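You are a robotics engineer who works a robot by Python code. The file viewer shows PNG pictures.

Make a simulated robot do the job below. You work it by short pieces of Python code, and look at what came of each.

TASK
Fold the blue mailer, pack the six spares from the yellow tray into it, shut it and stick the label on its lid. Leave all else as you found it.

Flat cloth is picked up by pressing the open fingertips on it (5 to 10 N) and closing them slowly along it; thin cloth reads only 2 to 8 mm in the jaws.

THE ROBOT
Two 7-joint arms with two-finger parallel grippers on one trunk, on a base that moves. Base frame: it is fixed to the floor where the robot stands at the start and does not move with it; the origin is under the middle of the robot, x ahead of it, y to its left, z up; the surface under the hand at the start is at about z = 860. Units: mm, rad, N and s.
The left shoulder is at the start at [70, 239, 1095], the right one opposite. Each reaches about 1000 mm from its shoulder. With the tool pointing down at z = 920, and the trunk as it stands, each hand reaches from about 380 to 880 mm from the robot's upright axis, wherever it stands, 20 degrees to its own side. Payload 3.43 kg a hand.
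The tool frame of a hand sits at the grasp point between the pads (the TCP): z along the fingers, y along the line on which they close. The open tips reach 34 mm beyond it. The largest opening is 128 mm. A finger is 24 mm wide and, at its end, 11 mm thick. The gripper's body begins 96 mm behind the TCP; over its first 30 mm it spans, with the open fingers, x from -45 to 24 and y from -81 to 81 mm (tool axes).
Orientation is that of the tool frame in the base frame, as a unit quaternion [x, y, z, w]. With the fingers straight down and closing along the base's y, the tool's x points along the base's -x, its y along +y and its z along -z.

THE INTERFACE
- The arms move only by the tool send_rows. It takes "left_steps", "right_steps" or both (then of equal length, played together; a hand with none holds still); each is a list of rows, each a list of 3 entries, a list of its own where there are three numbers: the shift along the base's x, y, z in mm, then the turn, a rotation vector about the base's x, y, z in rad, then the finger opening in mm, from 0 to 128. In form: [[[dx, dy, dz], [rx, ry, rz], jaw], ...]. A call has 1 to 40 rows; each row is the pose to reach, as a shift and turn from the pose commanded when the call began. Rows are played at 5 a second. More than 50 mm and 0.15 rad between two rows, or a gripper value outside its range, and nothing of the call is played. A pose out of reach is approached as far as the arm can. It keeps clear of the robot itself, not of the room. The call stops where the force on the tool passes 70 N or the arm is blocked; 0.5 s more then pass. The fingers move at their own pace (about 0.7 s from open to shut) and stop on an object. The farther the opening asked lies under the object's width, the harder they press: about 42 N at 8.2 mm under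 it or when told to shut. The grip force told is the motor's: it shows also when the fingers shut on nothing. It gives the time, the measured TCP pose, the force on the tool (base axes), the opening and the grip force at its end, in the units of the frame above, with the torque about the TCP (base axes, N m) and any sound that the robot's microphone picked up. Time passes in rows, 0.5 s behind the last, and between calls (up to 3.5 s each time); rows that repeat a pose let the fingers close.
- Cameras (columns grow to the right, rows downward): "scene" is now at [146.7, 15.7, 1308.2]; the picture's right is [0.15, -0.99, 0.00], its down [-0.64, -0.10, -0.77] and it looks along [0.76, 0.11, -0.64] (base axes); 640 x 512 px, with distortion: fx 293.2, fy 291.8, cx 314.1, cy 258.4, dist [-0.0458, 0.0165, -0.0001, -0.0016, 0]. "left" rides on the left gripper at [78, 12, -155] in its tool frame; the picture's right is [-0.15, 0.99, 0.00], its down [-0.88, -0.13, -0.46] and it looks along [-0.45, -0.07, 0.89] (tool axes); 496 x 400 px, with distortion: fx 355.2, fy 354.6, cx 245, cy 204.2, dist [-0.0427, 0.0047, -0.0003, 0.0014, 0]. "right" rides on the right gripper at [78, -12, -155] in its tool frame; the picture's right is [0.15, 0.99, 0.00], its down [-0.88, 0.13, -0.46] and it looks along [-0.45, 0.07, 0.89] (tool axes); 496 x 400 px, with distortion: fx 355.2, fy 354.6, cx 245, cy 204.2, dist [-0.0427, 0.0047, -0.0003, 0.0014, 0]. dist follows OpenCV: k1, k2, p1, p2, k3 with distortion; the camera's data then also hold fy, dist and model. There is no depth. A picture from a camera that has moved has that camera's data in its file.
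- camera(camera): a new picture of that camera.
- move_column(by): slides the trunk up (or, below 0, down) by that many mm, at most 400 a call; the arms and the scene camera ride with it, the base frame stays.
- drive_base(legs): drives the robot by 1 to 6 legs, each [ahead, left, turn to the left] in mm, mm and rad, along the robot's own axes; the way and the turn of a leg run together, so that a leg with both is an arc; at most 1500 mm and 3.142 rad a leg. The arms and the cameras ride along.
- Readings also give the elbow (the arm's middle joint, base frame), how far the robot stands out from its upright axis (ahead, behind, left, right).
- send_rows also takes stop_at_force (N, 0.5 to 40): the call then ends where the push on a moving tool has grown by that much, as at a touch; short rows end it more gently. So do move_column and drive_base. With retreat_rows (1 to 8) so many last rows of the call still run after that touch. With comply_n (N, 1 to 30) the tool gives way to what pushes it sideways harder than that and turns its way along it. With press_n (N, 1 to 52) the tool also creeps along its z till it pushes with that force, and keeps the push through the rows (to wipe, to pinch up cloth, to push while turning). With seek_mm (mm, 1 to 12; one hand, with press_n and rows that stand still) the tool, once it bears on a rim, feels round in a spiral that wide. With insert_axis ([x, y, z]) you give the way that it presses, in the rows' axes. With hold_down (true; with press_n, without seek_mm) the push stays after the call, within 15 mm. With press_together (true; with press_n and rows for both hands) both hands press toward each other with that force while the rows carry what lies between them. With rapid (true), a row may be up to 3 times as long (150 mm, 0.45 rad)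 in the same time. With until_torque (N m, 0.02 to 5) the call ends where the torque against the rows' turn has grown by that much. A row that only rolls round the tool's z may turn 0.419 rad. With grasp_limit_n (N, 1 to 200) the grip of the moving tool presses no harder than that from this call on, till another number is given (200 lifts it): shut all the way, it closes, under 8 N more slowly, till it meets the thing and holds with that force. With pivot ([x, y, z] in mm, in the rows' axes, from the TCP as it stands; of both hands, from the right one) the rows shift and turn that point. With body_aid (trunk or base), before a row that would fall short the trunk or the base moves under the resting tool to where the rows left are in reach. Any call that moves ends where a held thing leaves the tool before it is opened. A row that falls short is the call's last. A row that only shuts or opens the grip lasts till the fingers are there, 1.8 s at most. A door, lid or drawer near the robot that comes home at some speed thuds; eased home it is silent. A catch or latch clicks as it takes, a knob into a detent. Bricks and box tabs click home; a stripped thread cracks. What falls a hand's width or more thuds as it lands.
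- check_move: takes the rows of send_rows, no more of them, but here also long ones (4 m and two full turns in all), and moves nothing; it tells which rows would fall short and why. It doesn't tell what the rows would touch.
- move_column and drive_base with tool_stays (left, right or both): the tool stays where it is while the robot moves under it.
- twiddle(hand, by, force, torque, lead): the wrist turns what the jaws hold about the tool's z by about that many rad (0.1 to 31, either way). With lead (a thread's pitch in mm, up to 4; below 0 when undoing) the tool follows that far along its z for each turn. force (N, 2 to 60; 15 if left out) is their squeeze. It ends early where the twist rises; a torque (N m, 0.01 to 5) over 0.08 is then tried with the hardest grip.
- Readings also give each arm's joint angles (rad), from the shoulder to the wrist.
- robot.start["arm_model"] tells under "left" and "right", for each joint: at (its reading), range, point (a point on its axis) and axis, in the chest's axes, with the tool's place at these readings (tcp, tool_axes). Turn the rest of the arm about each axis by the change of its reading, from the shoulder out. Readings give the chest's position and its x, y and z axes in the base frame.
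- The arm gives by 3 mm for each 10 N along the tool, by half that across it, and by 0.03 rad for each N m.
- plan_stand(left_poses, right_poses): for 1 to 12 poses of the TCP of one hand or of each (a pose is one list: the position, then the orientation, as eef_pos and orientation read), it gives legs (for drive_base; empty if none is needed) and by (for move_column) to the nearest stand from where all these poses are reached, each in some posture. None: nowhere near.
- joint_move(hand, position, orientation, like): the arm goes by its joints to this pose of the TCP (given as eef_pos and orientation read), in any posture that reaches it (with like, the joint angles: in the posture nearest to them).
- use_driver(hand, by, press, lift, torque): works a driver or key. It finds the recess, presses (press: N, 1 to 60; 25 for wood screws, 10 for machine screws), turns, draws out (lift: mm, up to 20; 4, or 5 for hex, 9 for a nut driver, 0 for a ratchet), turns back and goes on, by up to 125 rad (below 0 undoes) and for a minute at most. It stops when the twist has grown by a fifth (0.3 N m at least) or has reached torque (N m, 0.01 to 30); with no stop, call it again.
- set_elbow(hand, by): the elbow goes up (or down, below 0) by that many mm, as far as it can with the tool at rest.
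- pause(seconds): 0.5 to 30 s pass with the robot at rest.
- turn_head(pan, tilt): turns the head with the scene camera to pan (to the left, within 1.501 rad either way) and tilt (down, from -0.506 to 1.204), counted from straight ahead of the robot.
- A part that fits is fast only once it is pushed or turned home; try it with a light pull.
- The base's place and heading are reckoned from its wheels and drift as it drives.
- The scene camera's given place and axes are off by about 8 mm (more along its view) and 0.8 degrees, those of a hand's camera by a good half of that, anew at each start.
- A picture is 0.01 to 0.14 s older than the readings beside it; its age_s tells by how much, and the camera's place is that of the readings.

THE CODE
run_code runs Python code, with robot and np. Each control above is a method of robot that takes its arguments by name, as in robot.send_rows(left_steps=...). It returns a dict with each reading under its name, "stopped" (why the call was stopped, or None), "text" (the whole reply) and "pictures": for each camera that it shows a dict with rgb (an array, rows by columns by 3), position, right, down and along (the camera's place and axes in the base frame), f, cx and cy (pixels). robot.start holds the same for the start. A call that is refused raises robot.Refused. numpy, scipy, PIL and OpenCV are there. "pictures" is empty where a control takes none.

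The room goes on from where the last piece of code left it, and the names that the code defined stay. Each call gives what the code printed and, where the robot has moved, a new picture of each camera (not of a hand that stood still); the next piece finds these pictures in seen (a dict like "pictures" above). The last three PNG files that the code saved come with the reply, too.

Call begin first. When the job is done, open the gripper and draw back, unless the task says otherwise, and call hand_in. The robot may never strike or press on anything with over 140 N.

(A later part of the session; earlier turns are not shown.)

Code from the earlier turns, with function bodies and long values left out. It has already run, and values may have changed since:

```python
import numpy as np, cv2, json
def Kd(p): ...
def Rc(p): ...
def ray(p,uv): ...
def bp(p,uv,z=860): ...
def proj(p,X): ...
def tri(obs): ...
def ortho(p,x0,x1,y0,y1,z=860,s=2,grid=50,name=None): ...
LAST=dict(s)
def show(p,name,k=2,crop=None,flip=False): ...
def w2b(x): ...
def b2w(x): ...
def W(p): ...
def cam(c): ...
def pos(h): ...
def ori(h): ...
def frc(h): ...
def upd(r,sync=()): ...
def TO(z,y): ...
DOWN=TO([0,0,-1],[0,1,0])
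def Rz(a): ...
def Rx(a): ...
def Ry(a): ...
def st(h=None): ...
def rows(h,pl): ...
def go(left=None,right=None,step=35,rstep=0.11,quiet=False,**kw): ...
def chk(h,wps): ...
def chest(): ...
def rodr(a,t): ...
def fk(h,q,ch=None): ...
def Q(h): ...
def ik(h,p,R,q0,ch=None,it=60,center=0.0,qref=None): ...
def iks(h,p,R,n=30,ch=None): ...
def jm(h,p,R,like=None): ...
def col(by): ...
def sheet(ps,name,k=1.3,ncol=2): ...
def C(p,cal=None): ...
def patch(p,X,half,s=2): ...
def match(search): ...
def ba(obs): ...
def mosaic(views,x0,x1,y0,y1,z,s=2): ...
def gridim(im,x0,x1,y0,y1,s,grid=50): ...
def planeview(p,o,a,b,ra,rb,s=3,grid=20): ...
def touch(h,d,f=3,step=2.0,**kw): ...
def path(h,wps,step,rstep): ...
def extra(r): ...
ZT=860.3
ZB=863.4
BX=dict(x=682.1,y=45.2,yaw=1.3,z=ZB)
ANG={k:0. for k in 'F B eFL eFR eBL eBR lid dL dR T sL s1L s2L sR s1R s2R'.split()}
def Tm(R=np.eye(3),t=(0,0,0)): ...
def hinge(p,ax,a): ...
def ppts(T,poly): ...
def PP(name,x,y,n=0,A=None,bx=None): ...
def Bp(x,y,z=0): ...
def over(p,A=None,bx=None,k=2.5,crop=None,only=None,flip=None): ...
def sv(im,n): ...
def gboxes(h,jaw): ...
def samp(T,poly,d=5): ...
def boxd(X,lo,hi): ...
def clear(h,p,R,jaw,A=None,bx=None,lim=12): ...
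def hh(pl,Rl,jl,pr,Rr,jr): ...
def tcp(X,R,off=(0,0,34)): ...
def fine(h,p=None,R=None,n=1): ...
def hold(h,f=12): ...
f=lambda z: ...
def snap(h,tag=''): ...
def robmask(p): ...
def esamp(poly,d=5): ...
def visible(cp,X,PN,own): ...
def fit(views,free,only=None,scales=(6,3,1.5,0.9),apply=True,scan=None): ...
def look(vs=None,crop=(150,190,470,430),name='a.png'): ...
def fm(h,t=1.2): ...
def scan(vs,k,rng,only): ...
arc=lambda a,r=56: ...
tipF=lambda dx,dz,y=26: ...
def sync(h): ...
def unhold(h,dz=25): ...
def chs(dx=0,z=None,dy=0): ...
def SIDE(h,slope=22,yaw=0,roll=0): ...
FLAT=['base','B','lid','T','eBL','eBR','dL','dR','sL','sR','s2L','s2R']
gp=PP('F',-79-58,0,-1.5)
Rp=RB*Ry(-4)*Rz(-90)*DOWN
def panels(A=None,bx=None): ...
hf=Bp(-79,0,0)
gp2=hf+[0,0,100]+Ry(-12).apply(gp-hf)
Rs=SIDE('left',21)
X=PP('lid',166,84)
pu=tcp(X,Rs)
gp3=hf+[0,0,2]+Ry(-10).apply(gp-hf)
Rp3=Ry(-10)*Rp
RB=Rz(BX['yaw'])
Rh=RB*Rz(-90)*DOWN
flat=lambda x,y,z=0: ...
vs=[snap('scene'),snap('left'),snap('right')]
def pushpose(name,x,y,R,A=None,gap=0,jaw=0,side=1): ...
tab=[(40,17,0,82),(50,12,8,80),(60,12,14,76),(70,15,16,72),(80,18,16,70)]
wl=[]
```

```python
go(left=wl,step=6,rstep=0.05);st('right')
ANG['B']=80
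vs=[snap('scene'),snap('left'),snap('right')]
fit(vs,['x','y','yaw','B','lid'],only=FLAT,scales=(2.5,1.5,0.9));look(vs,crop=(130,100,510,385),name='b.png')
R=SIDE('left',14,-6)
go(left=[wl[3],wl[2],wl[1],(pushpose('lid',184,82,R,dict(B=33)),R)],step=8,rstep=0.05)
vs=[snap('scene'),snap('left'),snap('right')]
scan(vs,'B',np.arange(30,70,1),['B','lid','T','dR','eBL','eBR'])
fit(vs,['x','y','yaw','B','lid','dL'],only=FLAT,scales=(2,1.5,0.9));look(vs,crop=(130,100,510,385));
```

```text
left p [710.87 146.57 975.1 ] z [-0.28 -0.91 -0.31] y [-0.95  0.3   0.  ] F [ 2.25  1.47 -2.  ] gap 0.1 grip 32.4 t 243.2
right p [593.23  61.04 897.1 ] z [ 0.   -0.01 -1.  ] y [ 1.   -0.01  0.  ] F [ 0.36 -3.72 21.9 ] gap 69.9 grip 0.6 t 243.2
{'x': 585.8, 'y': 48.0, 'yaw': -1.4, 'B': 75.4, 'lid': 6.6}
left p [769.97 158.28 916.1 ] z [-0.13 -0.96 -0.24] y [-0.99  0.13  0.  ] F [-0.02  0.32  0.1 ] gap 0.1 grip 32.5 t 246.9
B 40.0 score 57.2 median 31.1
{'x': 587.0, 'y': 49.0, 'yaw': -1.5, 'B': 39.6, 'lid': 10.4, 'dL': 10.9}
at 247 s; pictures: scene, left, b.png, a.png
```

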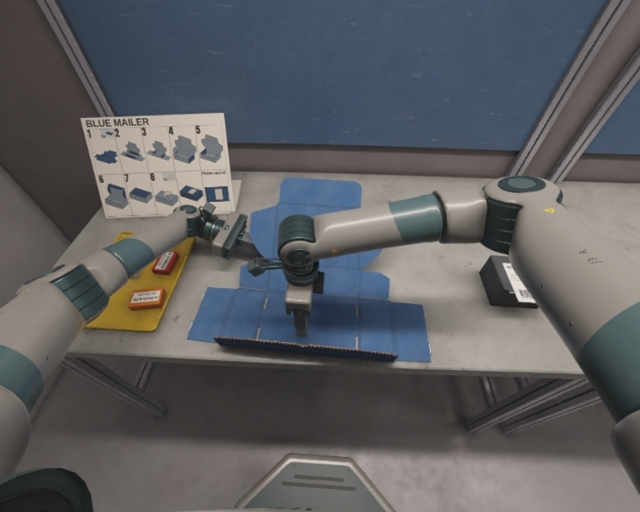

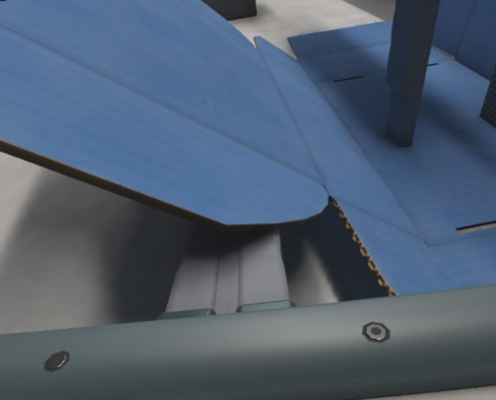

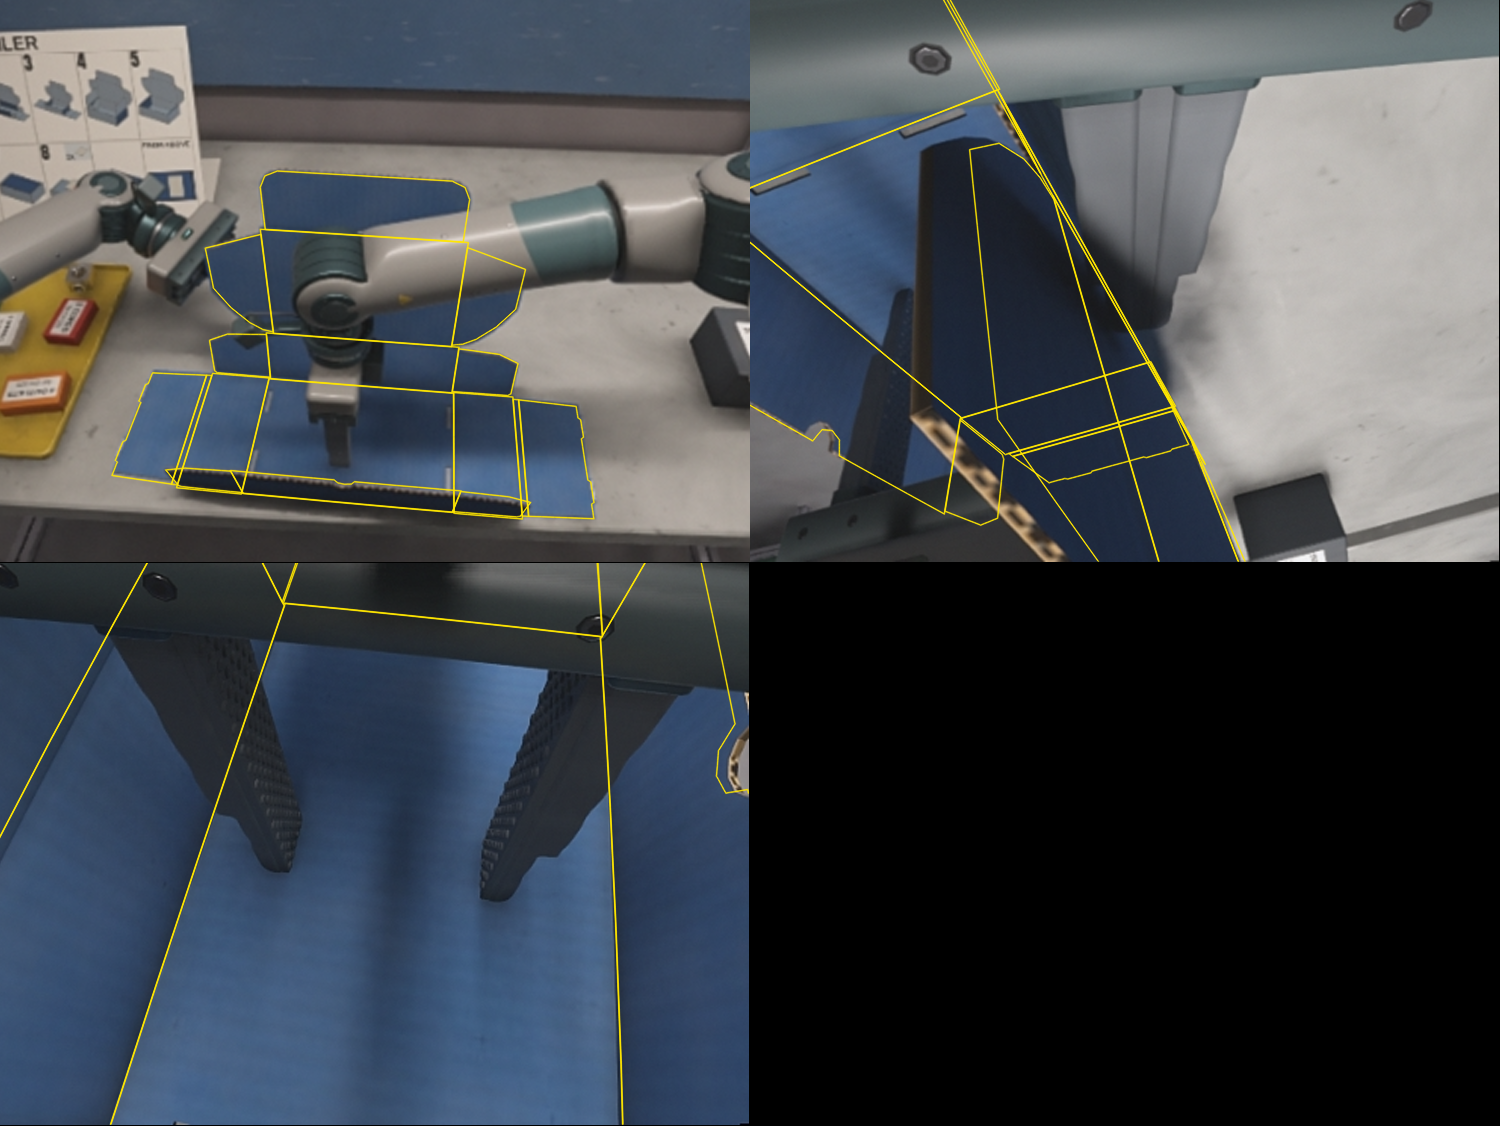

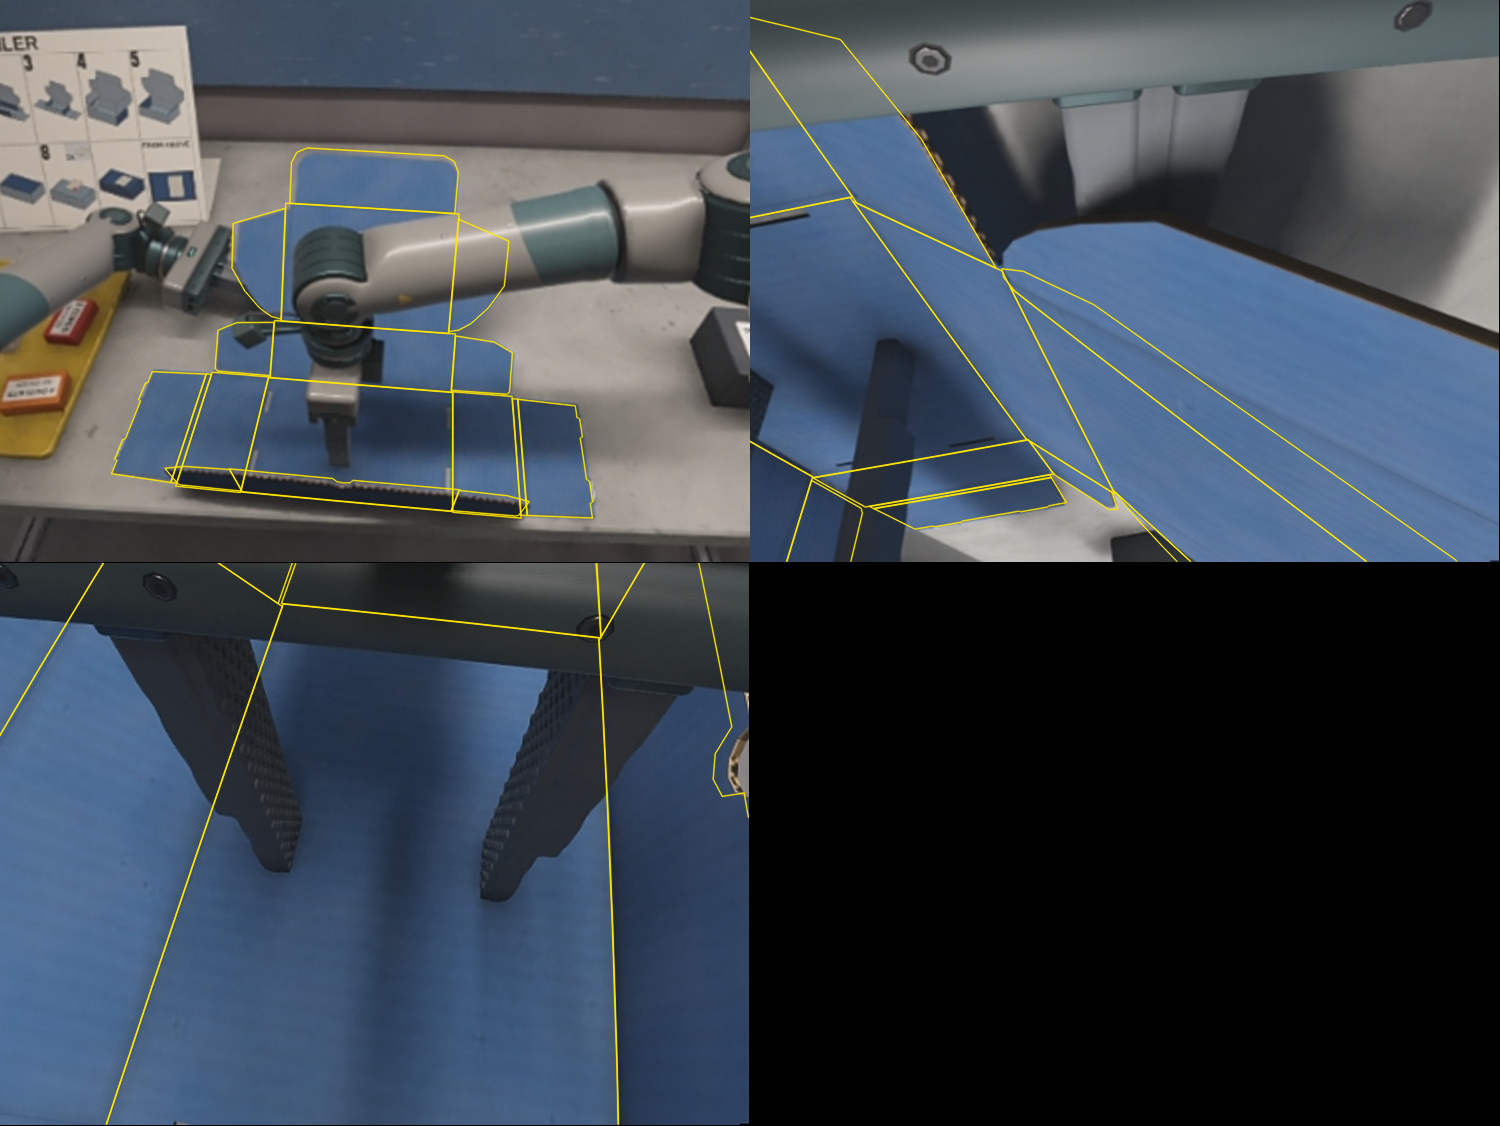

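```python
upd(robot.pause(seconds=2))
ANG.update(lid=0,dL=0,B=42)
vs=[snap('scene'),snap('left'),snap('right')]
scan(vs,'B',np.arange(30,70,1),['B','lid','T','dR','dL','eBL','eBR'])
fit(vs,['B','lid','dL','T'],only=FLAT,scales=(2,1.5,0.9));look(vs,crop=(130,100,510,385));
```

```text
B 41.0 score 58.2 median 31.1
{'B': 40.0, 'lid': 2.0, 'dL': -2.0, 'T': -3.0}
at 249 s; pictures: scene, a.png
```

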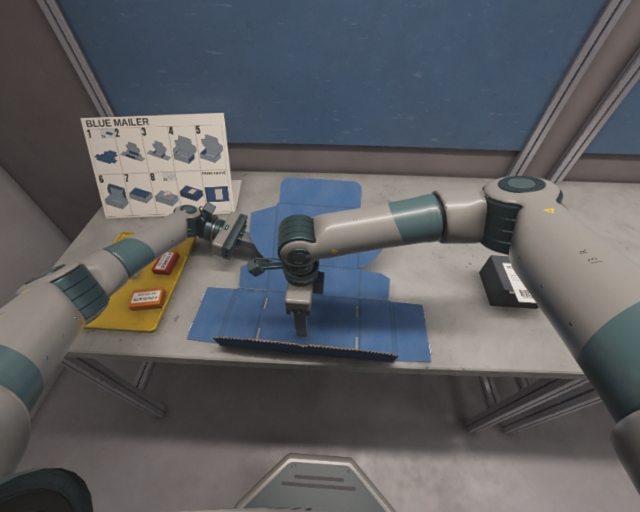

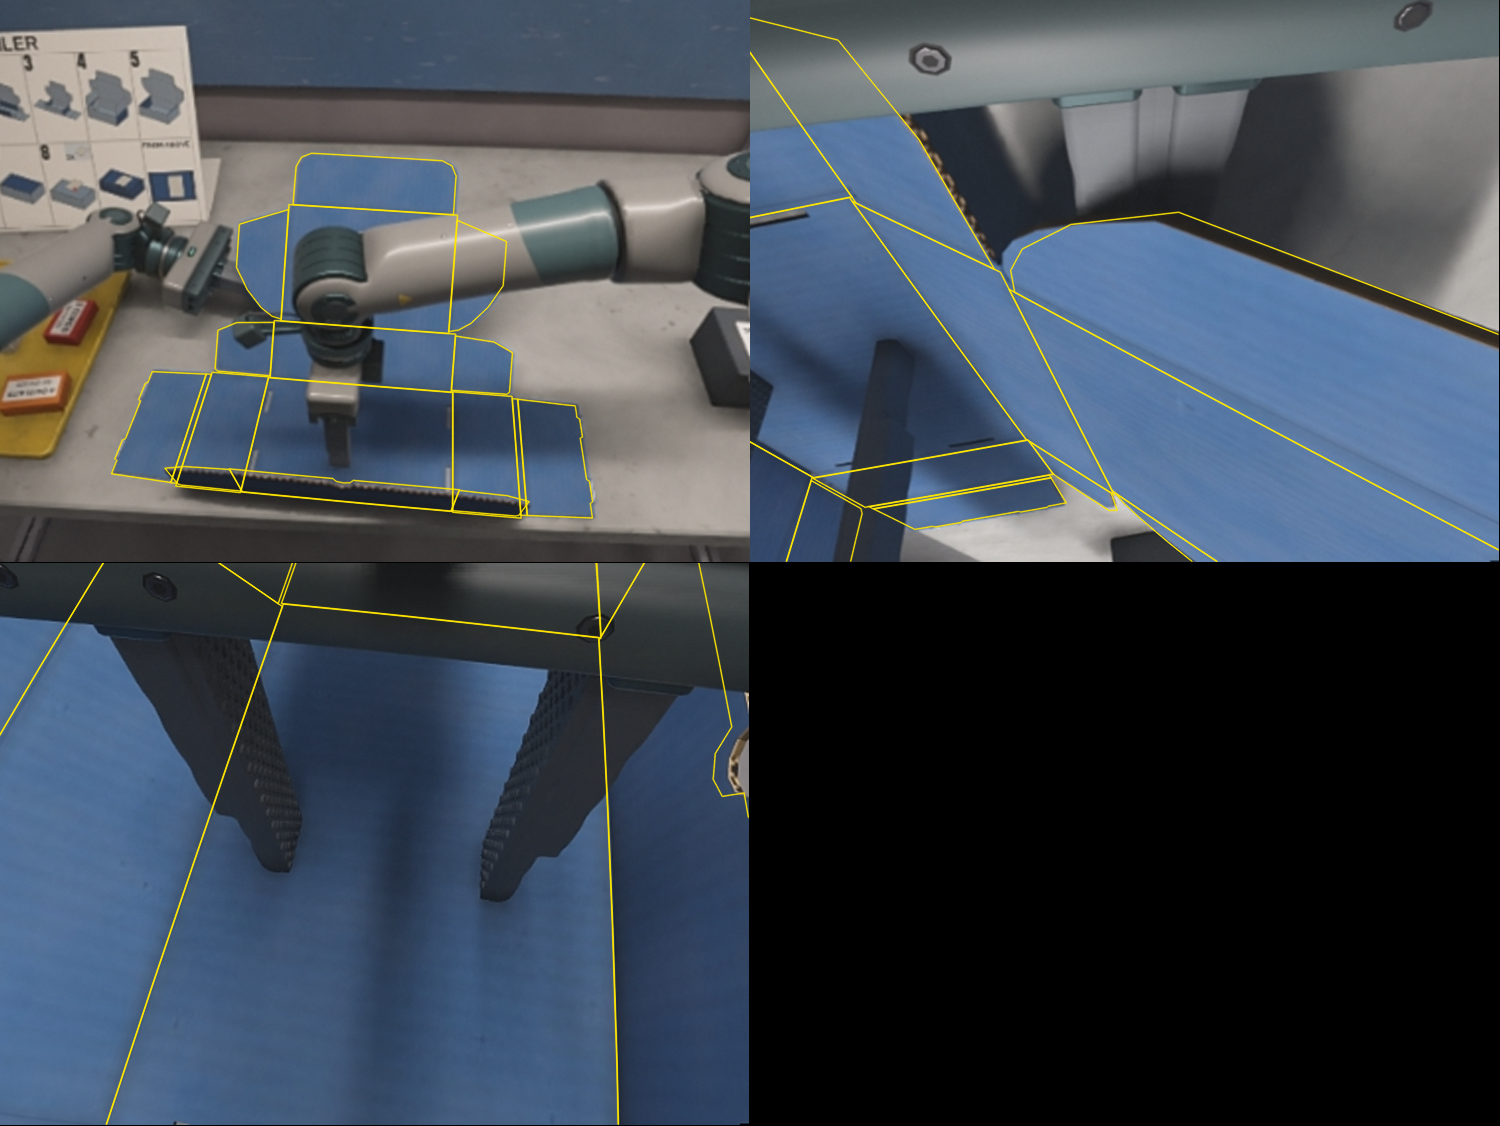

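```python
ANG.update(lid=0,dL=0,T=0)
Rh=SIDE('right',30)
ph=tcp(Bp(-27,-82,0),Rh,(-12,0,34))
for th in(90,120,132,142): print(th,clear('right',ph,Rh,44,dict(B=th,lid=4),lim=25))
tab=[(46,14,5,80),(60,12,14,76),(72,15,20,70),(84,20,27,60),(96,26,32,50),(110,34,34,45),(124,42,34,45),(134,46,34,45),(140,48,34,45)]
wl=[]
for th,al,ps,y in tab:
    R=SIDE('left',al,-ps);p=pushpose('lid',174,y,R,dict(B=th,lid=4));wl.append((p,R))
    print(th,p,clear('left',p,R,0,dict(B=th,lid=4),lim=16),hh(p,R,0,ph,Rh,44))
chk('left',wl)
chk('right',[(pos('right')+[-10,0,110],None),(ph+[0,-40,130],Rh),(ph+[0,0,10],Rh),(ph,Rh)])
```

```text
90 {'base': (1.5, 'f-'), 'F': (15.4, 'f-u'), 'eFR': (6.4, 'body'), 'sR': (19.1, 'f-'), 'table': (3.1, 'f+')}
120 {'base': (1.5, 'f-'), 'F': (15.4, 'f-u'), 'eFR': (6.4, 'body'), 'eBR': (15.0, 'body'), 'dR': (16.2, 'body'), 'sR': (19.1, 'f-'), 'table': (3.1, 'f+')}
132 {'base': (1.5, 'f-'), 'F': (15.4, 'f-u'), 'B': (18.2, 'f+u'), 'lid': (19.3, 'f+u'), 'eFR': (6.4, 'body'), 'eBR': (13.3, 'body'), 'dR': (6.0, 'body'), 'sR': (19.1, 'f-'), 'table': (3.1, 'f+')}
142 {'base': (1.5, 'f-'), 'F': (15.4, 'f-u'), 'B': (8.0, 'f+u'), 'lid': (6.3, 'f+u'), 'eFR': (6.4, 'body'), 'eBR': (10.0, 'f+u'), 'dR': (-3.7, 'f+u'), 'sR': (19.1, 'f-'), 'table': (3.1, 'f+')}
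46 [751.37 157.47 928.61] {'lid': (0.4, 'f+'), 'dL': (-5.5, 'f+u')} (210.1, 'f+', 'f+')
60 [739.56 153.19 945.37] {'B': (14.8, 'f+'), 'lid': (3.1, 'f+'), 'dL': (4.0, 'f+u')} (201.0, 'f+', 'f+')
72 [724.23 146.19 958.85] {'B': (12.2, 'f+'), 'lid': (3.6, 'f+'), 'dL': (9.6, 'f+u')} (190.1, 'f+', 'f+')
84 [706.39 134.26 969.08] {'B': (11.0, 'f+'), 'lid': (3.1, 'f+')} (175.9, 'f+', 'f+')
96 [685.72 122.26 974.86] {'B': (11.1, 'f+'), 'lid': (3.4, 'f+')} (160.2, 'f+', 'f+')
110 [660.67 115.38 976.03] {'B': (12.7, 'f+'), 'lid': (3.1, 'f+')} (143.5, 'f-', 'f+')
124 [637.16 113.58 971.58] {'B': (13.9, 'f+'), 'lid': (3.7, 'f+')} (130.2, 'f-', 'f+')
134 [622.   112.62 964.18] {'B': (13.7, 'f-'), 'lid': (3.9, 'f+')} (121.5, 'f-', 'f+')
140 [613.76 112.12 958.31] {'B': (13.1, 'f-'), 'lid': (4.0, 'f+')} (116.8, 'f-', 'f+')
every row is in reach
every row is in reach
at 249 s; pictures: scene
```

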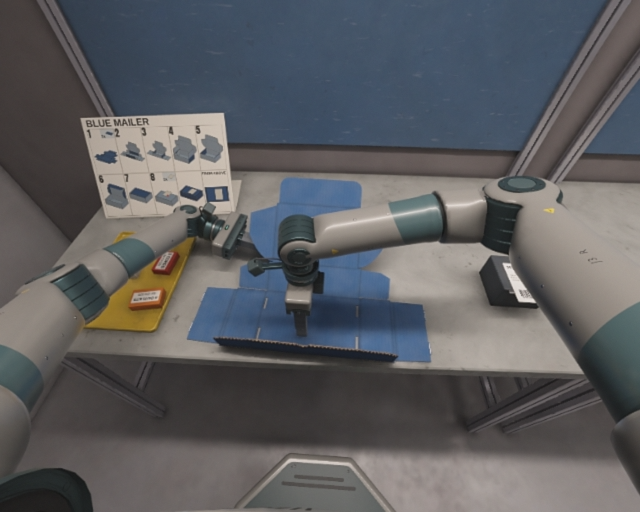

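```python
Rh=SIDE('right',27)
ph=tcp(Bp(-27,-104,0),Rh,(-12,0,34))
for th in(90,132,142): print(th,clear('right',ph,Rh,44,dict(B=th,lid=4),lim=20))
unhold('right',30)
go(right=[(pos('right')+[-10,0,90],None,44),(ph+[0,-30,130],Rh,44),(ph+[0,0,30],Rh,44)],step=25,rstep=0.1)
vs=[snap('scene'),snap('left'),snap('right')]
fit(vs,['x','y','yaw','B','pitch'],only=FLAT,scales=(2,1.5,0.9));scan(vs,'F',np.arange(70,100,1),['F','eFL','eFR']);look(vs,crop=(130,100,510,385));
```

```text
90 {'base': (0.6, 'f-'), 'F': (19.0, 'f-'), 'eFR': (15.3, 'f-u'), 'sR': (7.4, 'f-'), 'table': (3.1, 'f+')}
132 {'base': (0.6, 'f-'), 'F': (19.0, 'f-'), 'eFR': (15.3, 'f-u'), 'sR': (7.4, 'f-'), 'table': (3.1, 'f+')}
142 {'base': (0.6, 'f-'), 'F': (19.0, 'f-'), 'B': (16.9, 'f+u'), 'lid': (19.8, 'f+'), 'eFR': (15.3, 'f-u'), 'eBR': (11.1, 'f+u'), 'dR': (10.2, 'f+u'), 'sR': (7.4, 'f-'), 'table': (3.1, 'f+')}
right p [555.67 -80.56 919.6 ] z [ 0.02  0.89 -0.45] y [ 1.   -0.03  0.  ] F [-0.2  -0.36  0.3 ] gap 43.9 grip 0.1 t 255.1
{'x': 585.2, 'y': 47.3, 'yaw': -1.1, 'B': 39.5, 'pitch': 0.0}
F 81.0 score 105.1 median 63.0
at 255 s; pictures: scene, right, a.png
```

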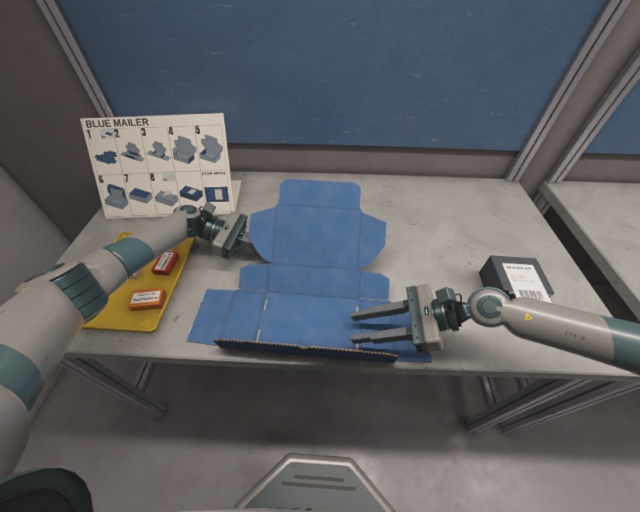

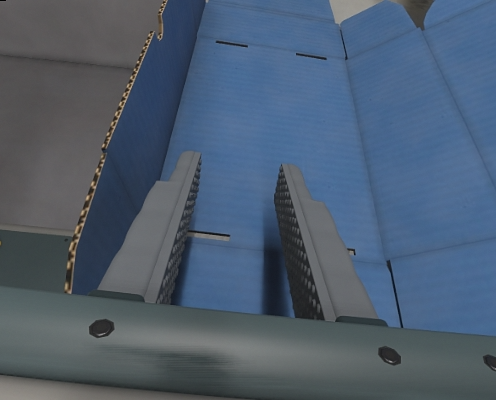

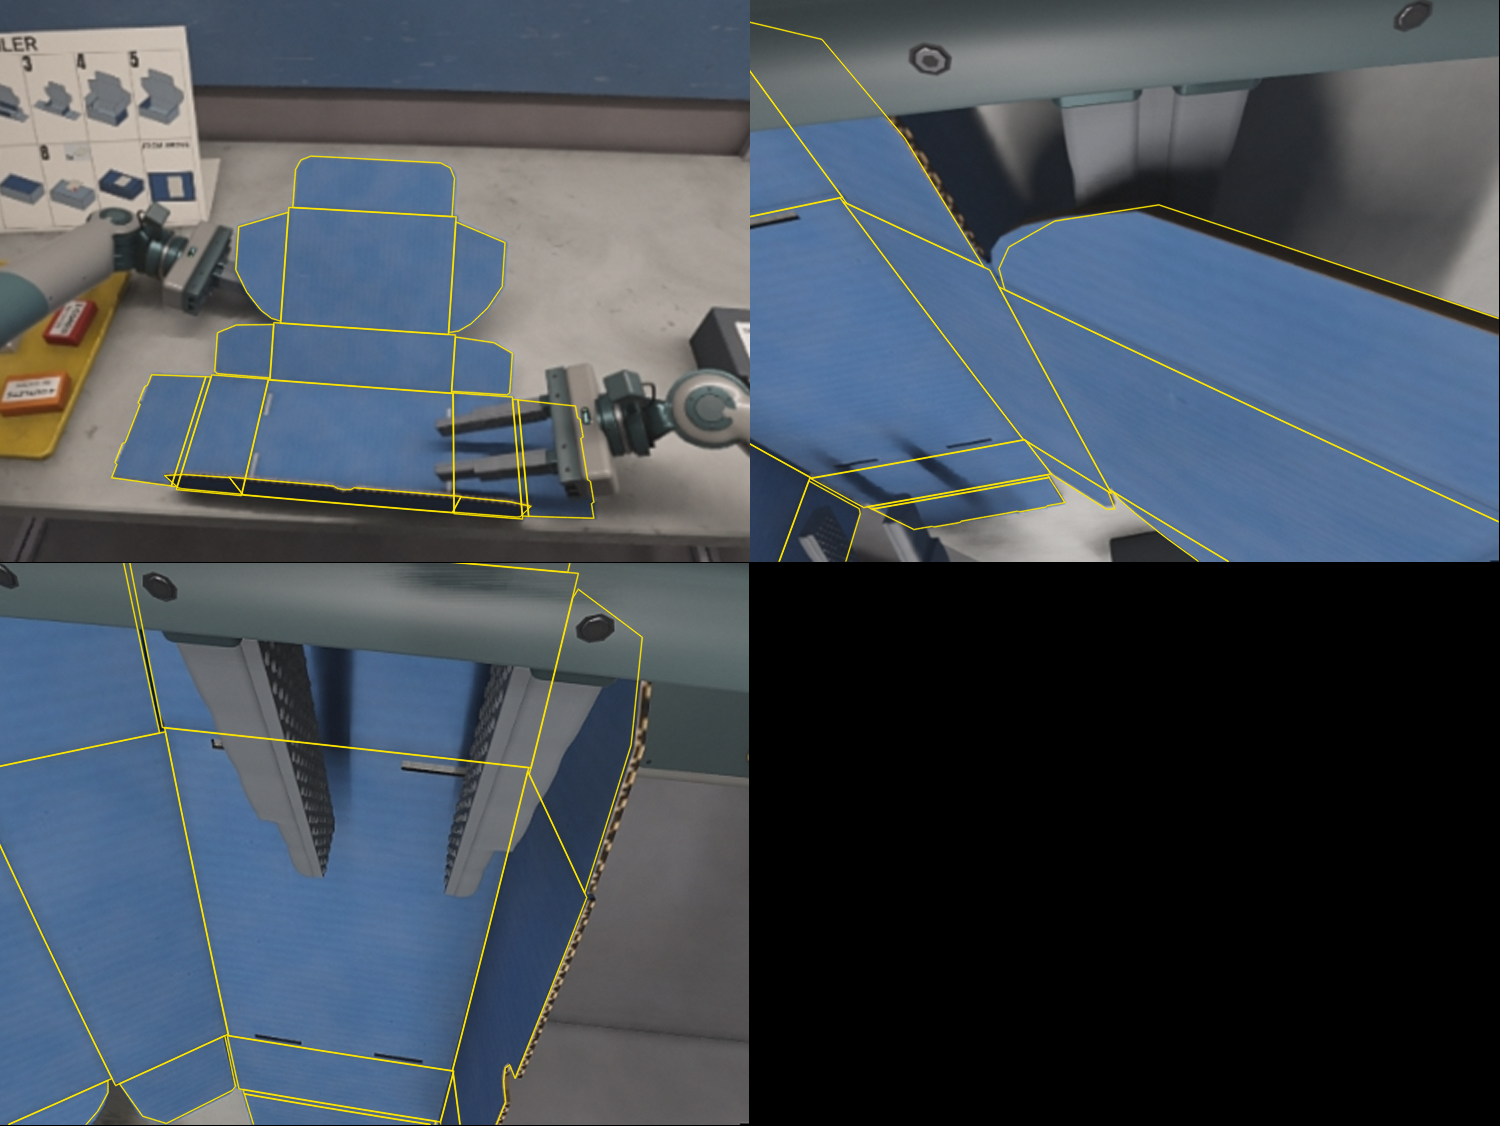

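```python
Rh=SIDE('right',27);ph=tcp(Bp(-27,-103,0),Rh,(-12,0,34))
go(right=[(ph+[0,0,5],Rh,44)],step=10)
hold('right',26)
def backsweep(tab):
    wl=[]
    for th,al,ps,y in tab:
        R=SIDE('left',al,-ps);wl.append((pushpose('lid',174,y,R,dict(B=th,lid=4)),R))
    return wl
wl=backsweep(tab)
go(left=wl[:5],step=7,rstep=0.05);st('right')
go(left=wl[5:8],step=6,rstep=0.05);st('right')
ANG.update(B=131,lid=5)
vs=[snap('scene'),snap('left'),snap('right')]
fit(vs,['x','y','yaw'],only=['base','sL','sR','s2L','s2R'],scales=(2.5,1.5,0.9));fit(vs,['B','lid'],only=FLAT,scales=(2.5,1.5,0.9));look(vs,crop=(130,130,510,415));
```

```text
right p [556.01 -81.58 895.9 ] z [ 0.02  0.89 -0.45] y [ 1.   -0.02  0.  ] F [-0.17  0.15 -0.4 ] gap 43.9 grip 0.2 t 256.3
[]
right p [556.24 -79.16 887.8 ] z [ 0.02  0.9  -0.43] y [ 1.   -0.02  0.  ] F [-0.32 -0.43 25.  ] gap 43.9 grip 0.0 t 257.7
left p [684.6 119.  974.6] z [-0.49 -0.75 -0.44] y [-0.84  0.55 -0.01] F [1.9  0.53 0.6 ] gap 0.1 grip 32.5 t 262.2
right p [556.47 -78.7  887.7 ] z [ 0.02  0.91 -0.42] y [ 1.   -0.02  0.  ] F [-0.14  0.66 26.1 ] gap 43.9 grip 0.0 t 262.2
left p [620.77 108.56 966.  ] z [-0.39 -0.57 -0.72] y [-0.82  0.57 -0.01] F [ 2.42 -1.78  1.4 ] gap 0.1 grip 32.6 t 264.9
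   off target by 3.4 mm 0.009 rad
right p [556.83 -78.9  887.7 ] z [ 0.02  0.91 -0.42] y [ 1.   -0.02  0.  ] F [-0.57  0.57 26.2 ] gap 43.9 grip 0.0 t 264.9
{'x': 583.6, 'y': 46.9, 'yaw': -1.2}
{'B': 125.1, 'lid': 17.1}
at 265 s; pictures: scene, right, left, a.png
```

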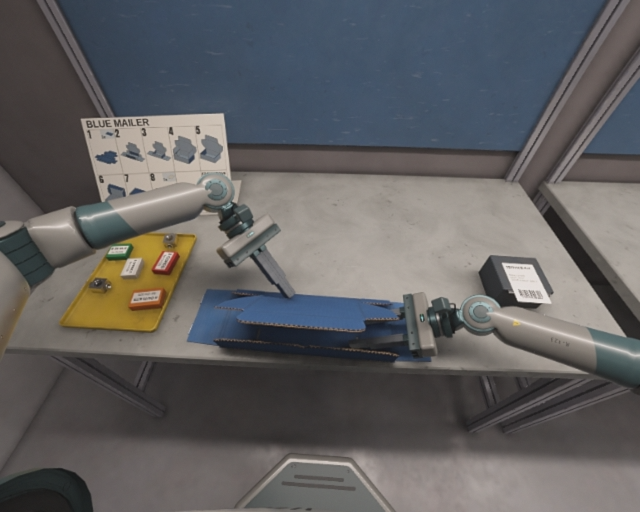

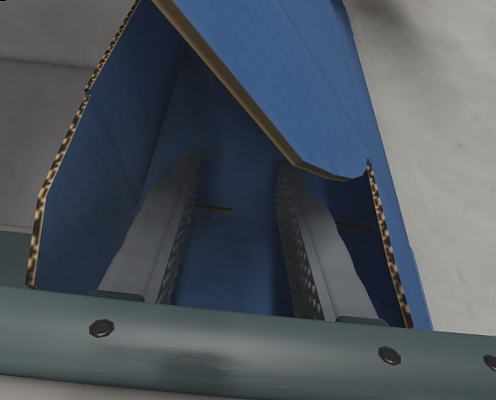

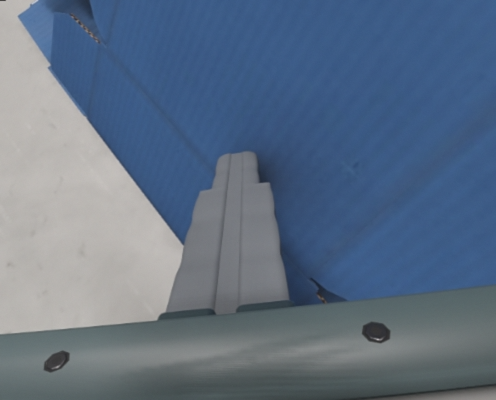

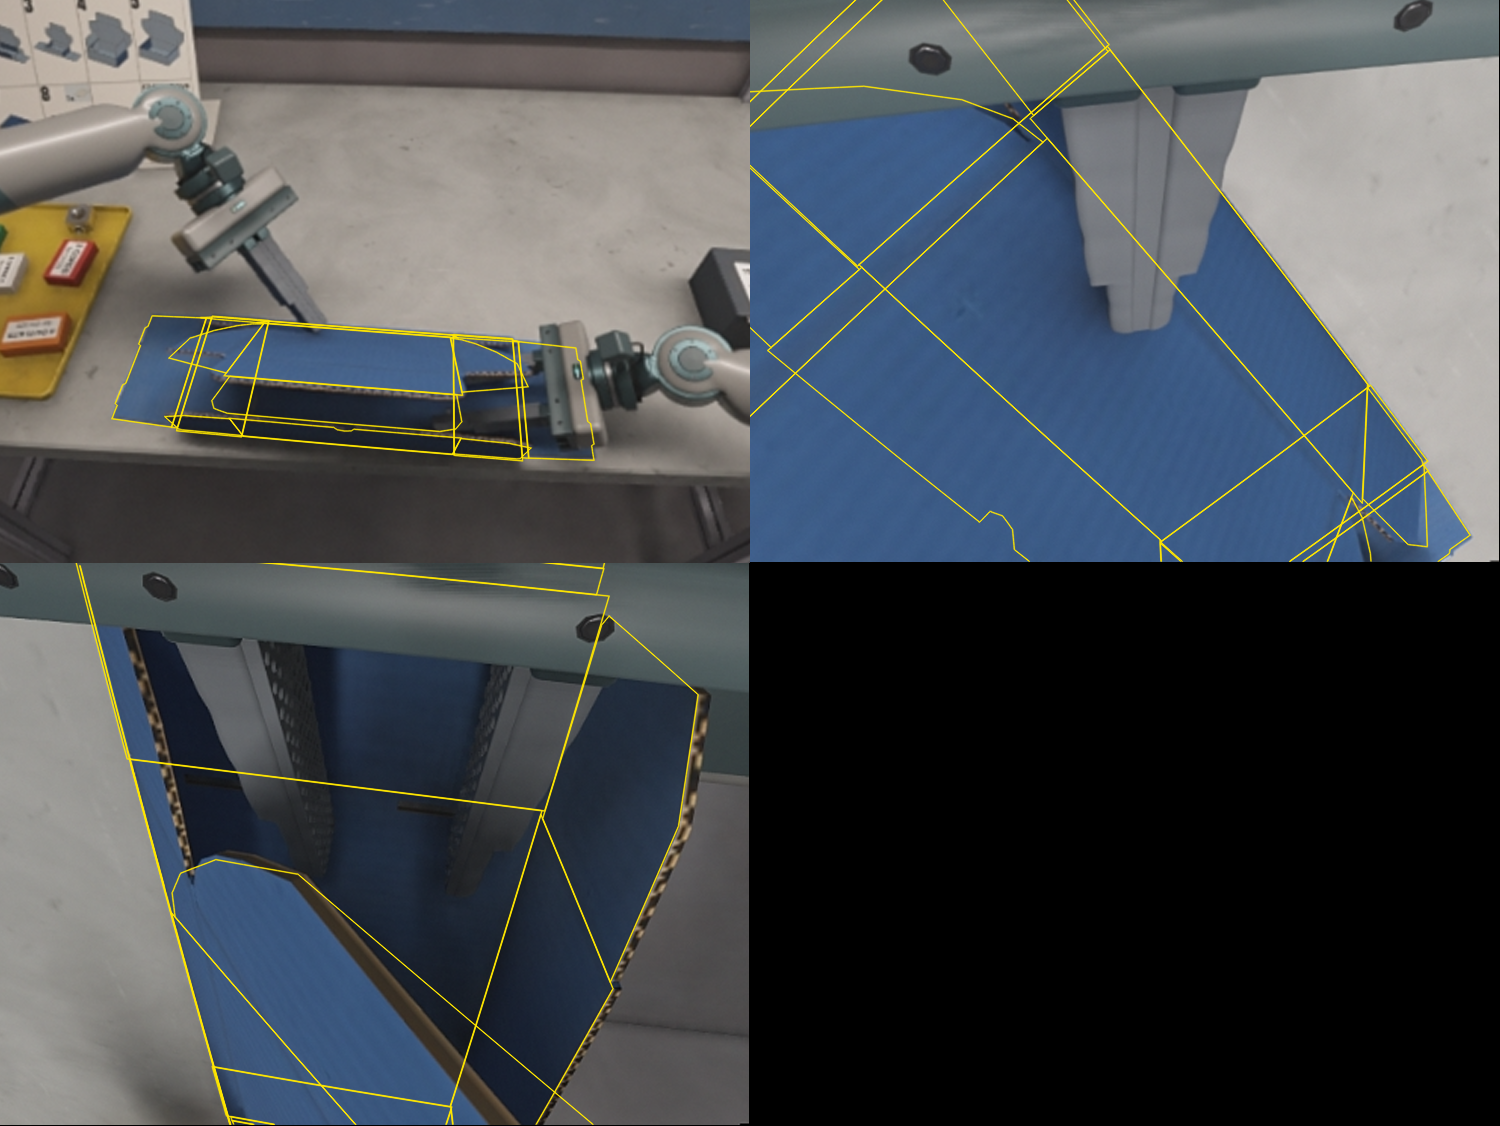

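```python
def grid2(vs,k1,r1,k2,r2,only):
    import io,contextlib
    best=(-1e9,)
    for b in r2:
        ANG[k2]=b;f=io.StringIO()
        with contextlib.redirect_stdout(f): a=scan(vs,k1,r1,only)
        sc=float(f.getvalue().split()[3]);best=max(best,(sc,a,b))
    ANG[k1],ANG[k2]=best[1],float(best[2]);print(k1,best[1],k2,best[2],best[0])
LID=['B','lid','T','dR','dL','eBL','eBR']
grid2(vs,'B',np.arange(124,140,1),'lid',np.arange(0,14,2),LID)
go(left=wl[6:1:-1],step=9,rstep=0.06);upd(robot.pause(seconds=2))
vs=[snap('scene'),snap('left'),snap('right')]
grid2(vs,'B',np.arange(74,96,1),'lid',np.arange(-4,8,2),LID);look(vs,crop=(130,100,510,385));
```

```text
B 125.0 lid 0 274.7
left p [722.01 143.71 958.7 ] z [-0.35 -0.9  -0.26] y [-0.93  0.36 -0.  ] F [ 0.64  0.45 -0.6 ] gap 0.1 grip 32.7 t 268.2
B 85.0 lid 2 128.9
at 270 s; pictures: scene, left, a.png
```

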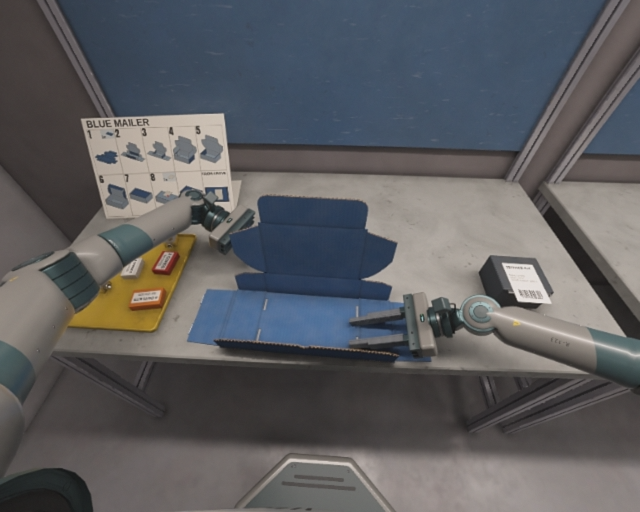

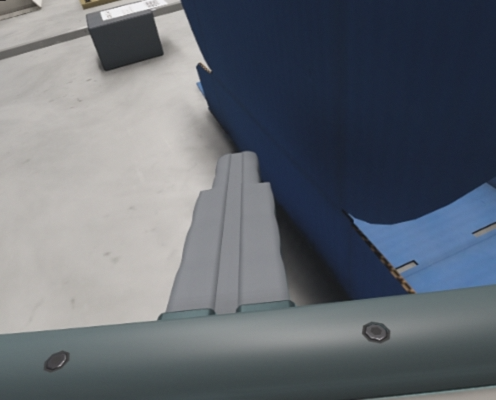

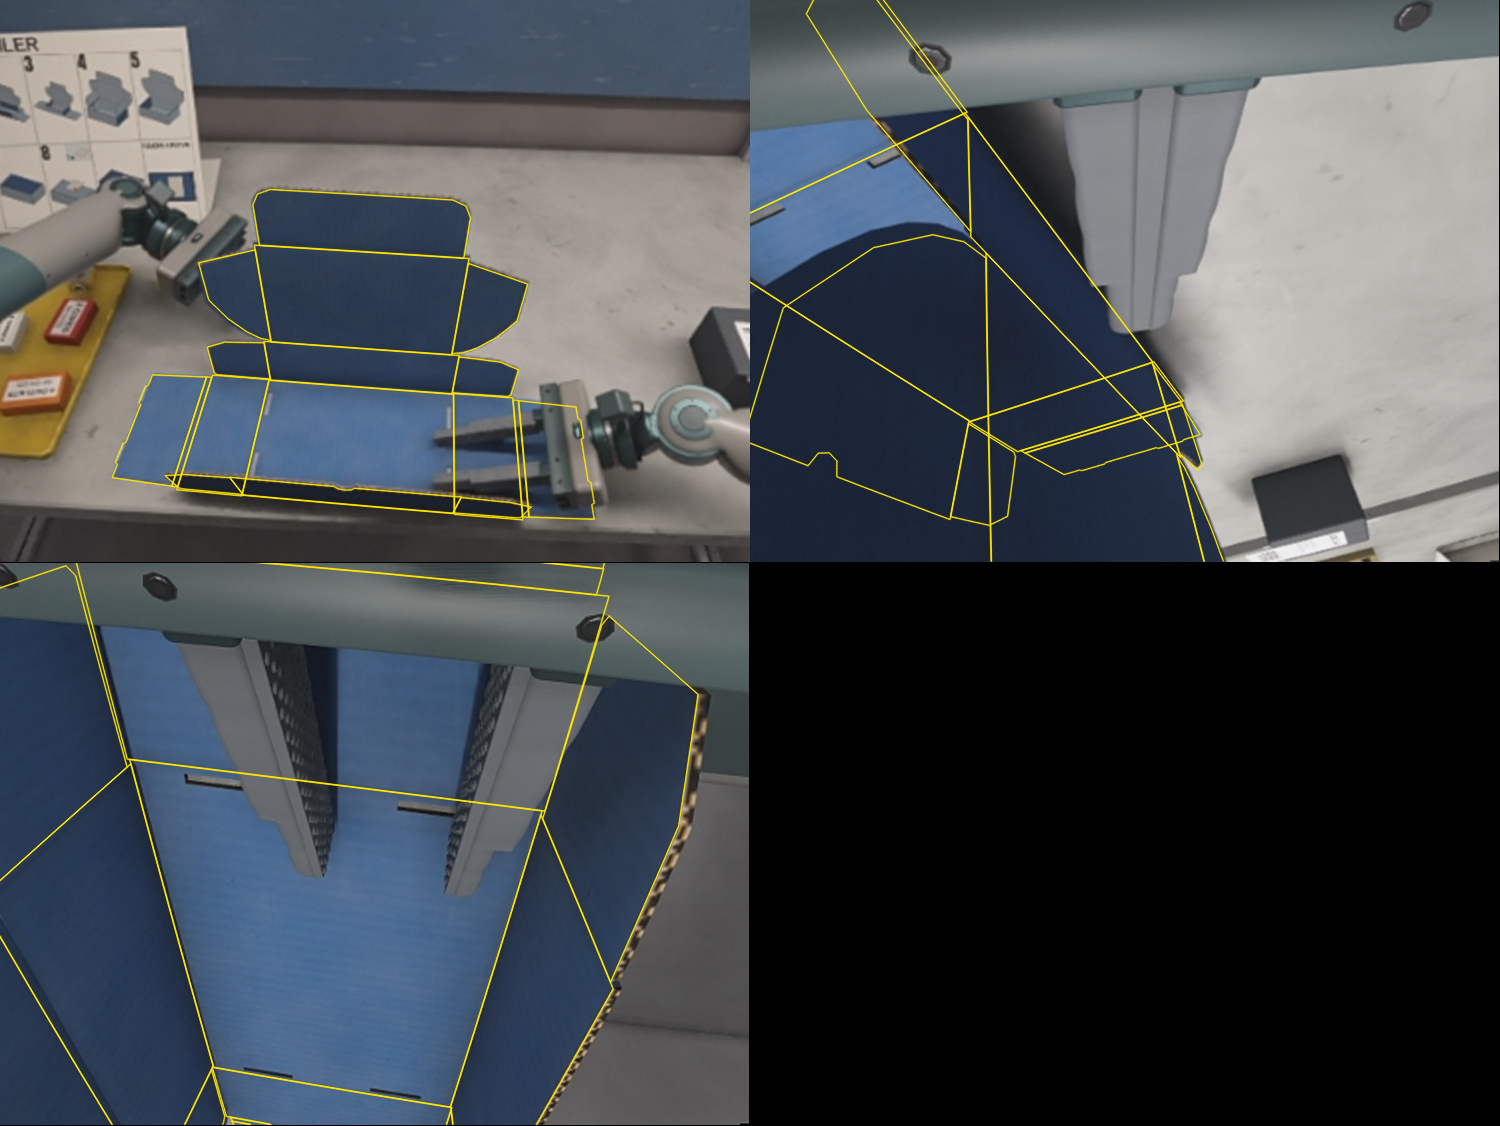

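```python
go(left=[(pos('left')+[20,140,40],),(pos('left')+[-60,200,120],SIDE('left',50)),([600,340,1080],Rz(0)*DOWN)],step=30,rstep=0.1)
unhold('right',30)
go(right=[(pos('right')+[0,-60,80],),([560,-200,1060],DOWN)],step=30,rstep=0.1)
r=robot.drive_base(legs=[[-70,0,0]]);upd(r,('left','right'));print(extra(r),LAST['robot x, y, heading'])
go(left=[([550,230,1040],DOWN)],right=[([550,-130,1040],DOWN)])
upd(robot.pause(seconds=1))
BASEW=['base','sL','sR','s2L','s2R']
vs=[snap('scene'),snap('left'),snap('right')]
fit(vs,['x','y','yaw'],only=BASEW,scales=(2.5,1.5,0.9));scan(vs,'F',np.arange(70,100,1),['F','eFL','eFR']);grid2(vs,'B',np.arange(80,92,1),'lid',np.arange(-2,6,2),LID);look(vs,crop=(130,120,510,405));print(Q('left'),Q('right'))
```

```text
left p [ 598.97  337.77 1081.1 ] z [ 0.  0. -1.] y [0. 1. 0.] F [ 0.37 -0.93  0.7 ] gap 0.1 grip 32.8 t 277.1
right p [ 561.87 -200.38 1061.4 ] z [-0.  0. -1.] y [-0.  1.  0.] F [-0.22 -0.05 -0.3 ] gap 44.1 grip 0.0 t 283.5
[] [39.4, 10.9, 0.263]
left p [ 547.31  228.37 1041.5 ] z [ 0.  0. -1.] y [-0.  1.  0.] F [-0.79 -0.62  0.1 ] gap 0.1 grip 32.5 t 286.8
   off target by 3.5 mm 0.003 rad
right p [ 548.05 -127.06 1040.1 ] z [-0. -0. -1.] y [ 0.01  1.   -0.  ] F [-0.94  0.35  0.6 ] gap 44.1 grip 0.1 t 286.8
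   off target by 3.5 mm 0.006 rad
{'x': 584.0, 'y': 47.4, 'yaw': -1.1}
F 82.0 score 142.7 median 74.9
B 88.0 lid -2 170.6
[ 1.34  0.83 -1.33  2.13  1.47 -1.71  1.27] [ 1.41  0.61 -1.43  2.09 -1.67  1.68 -1.67]
at 288 s; pictures: scene, right, left, a.png
```

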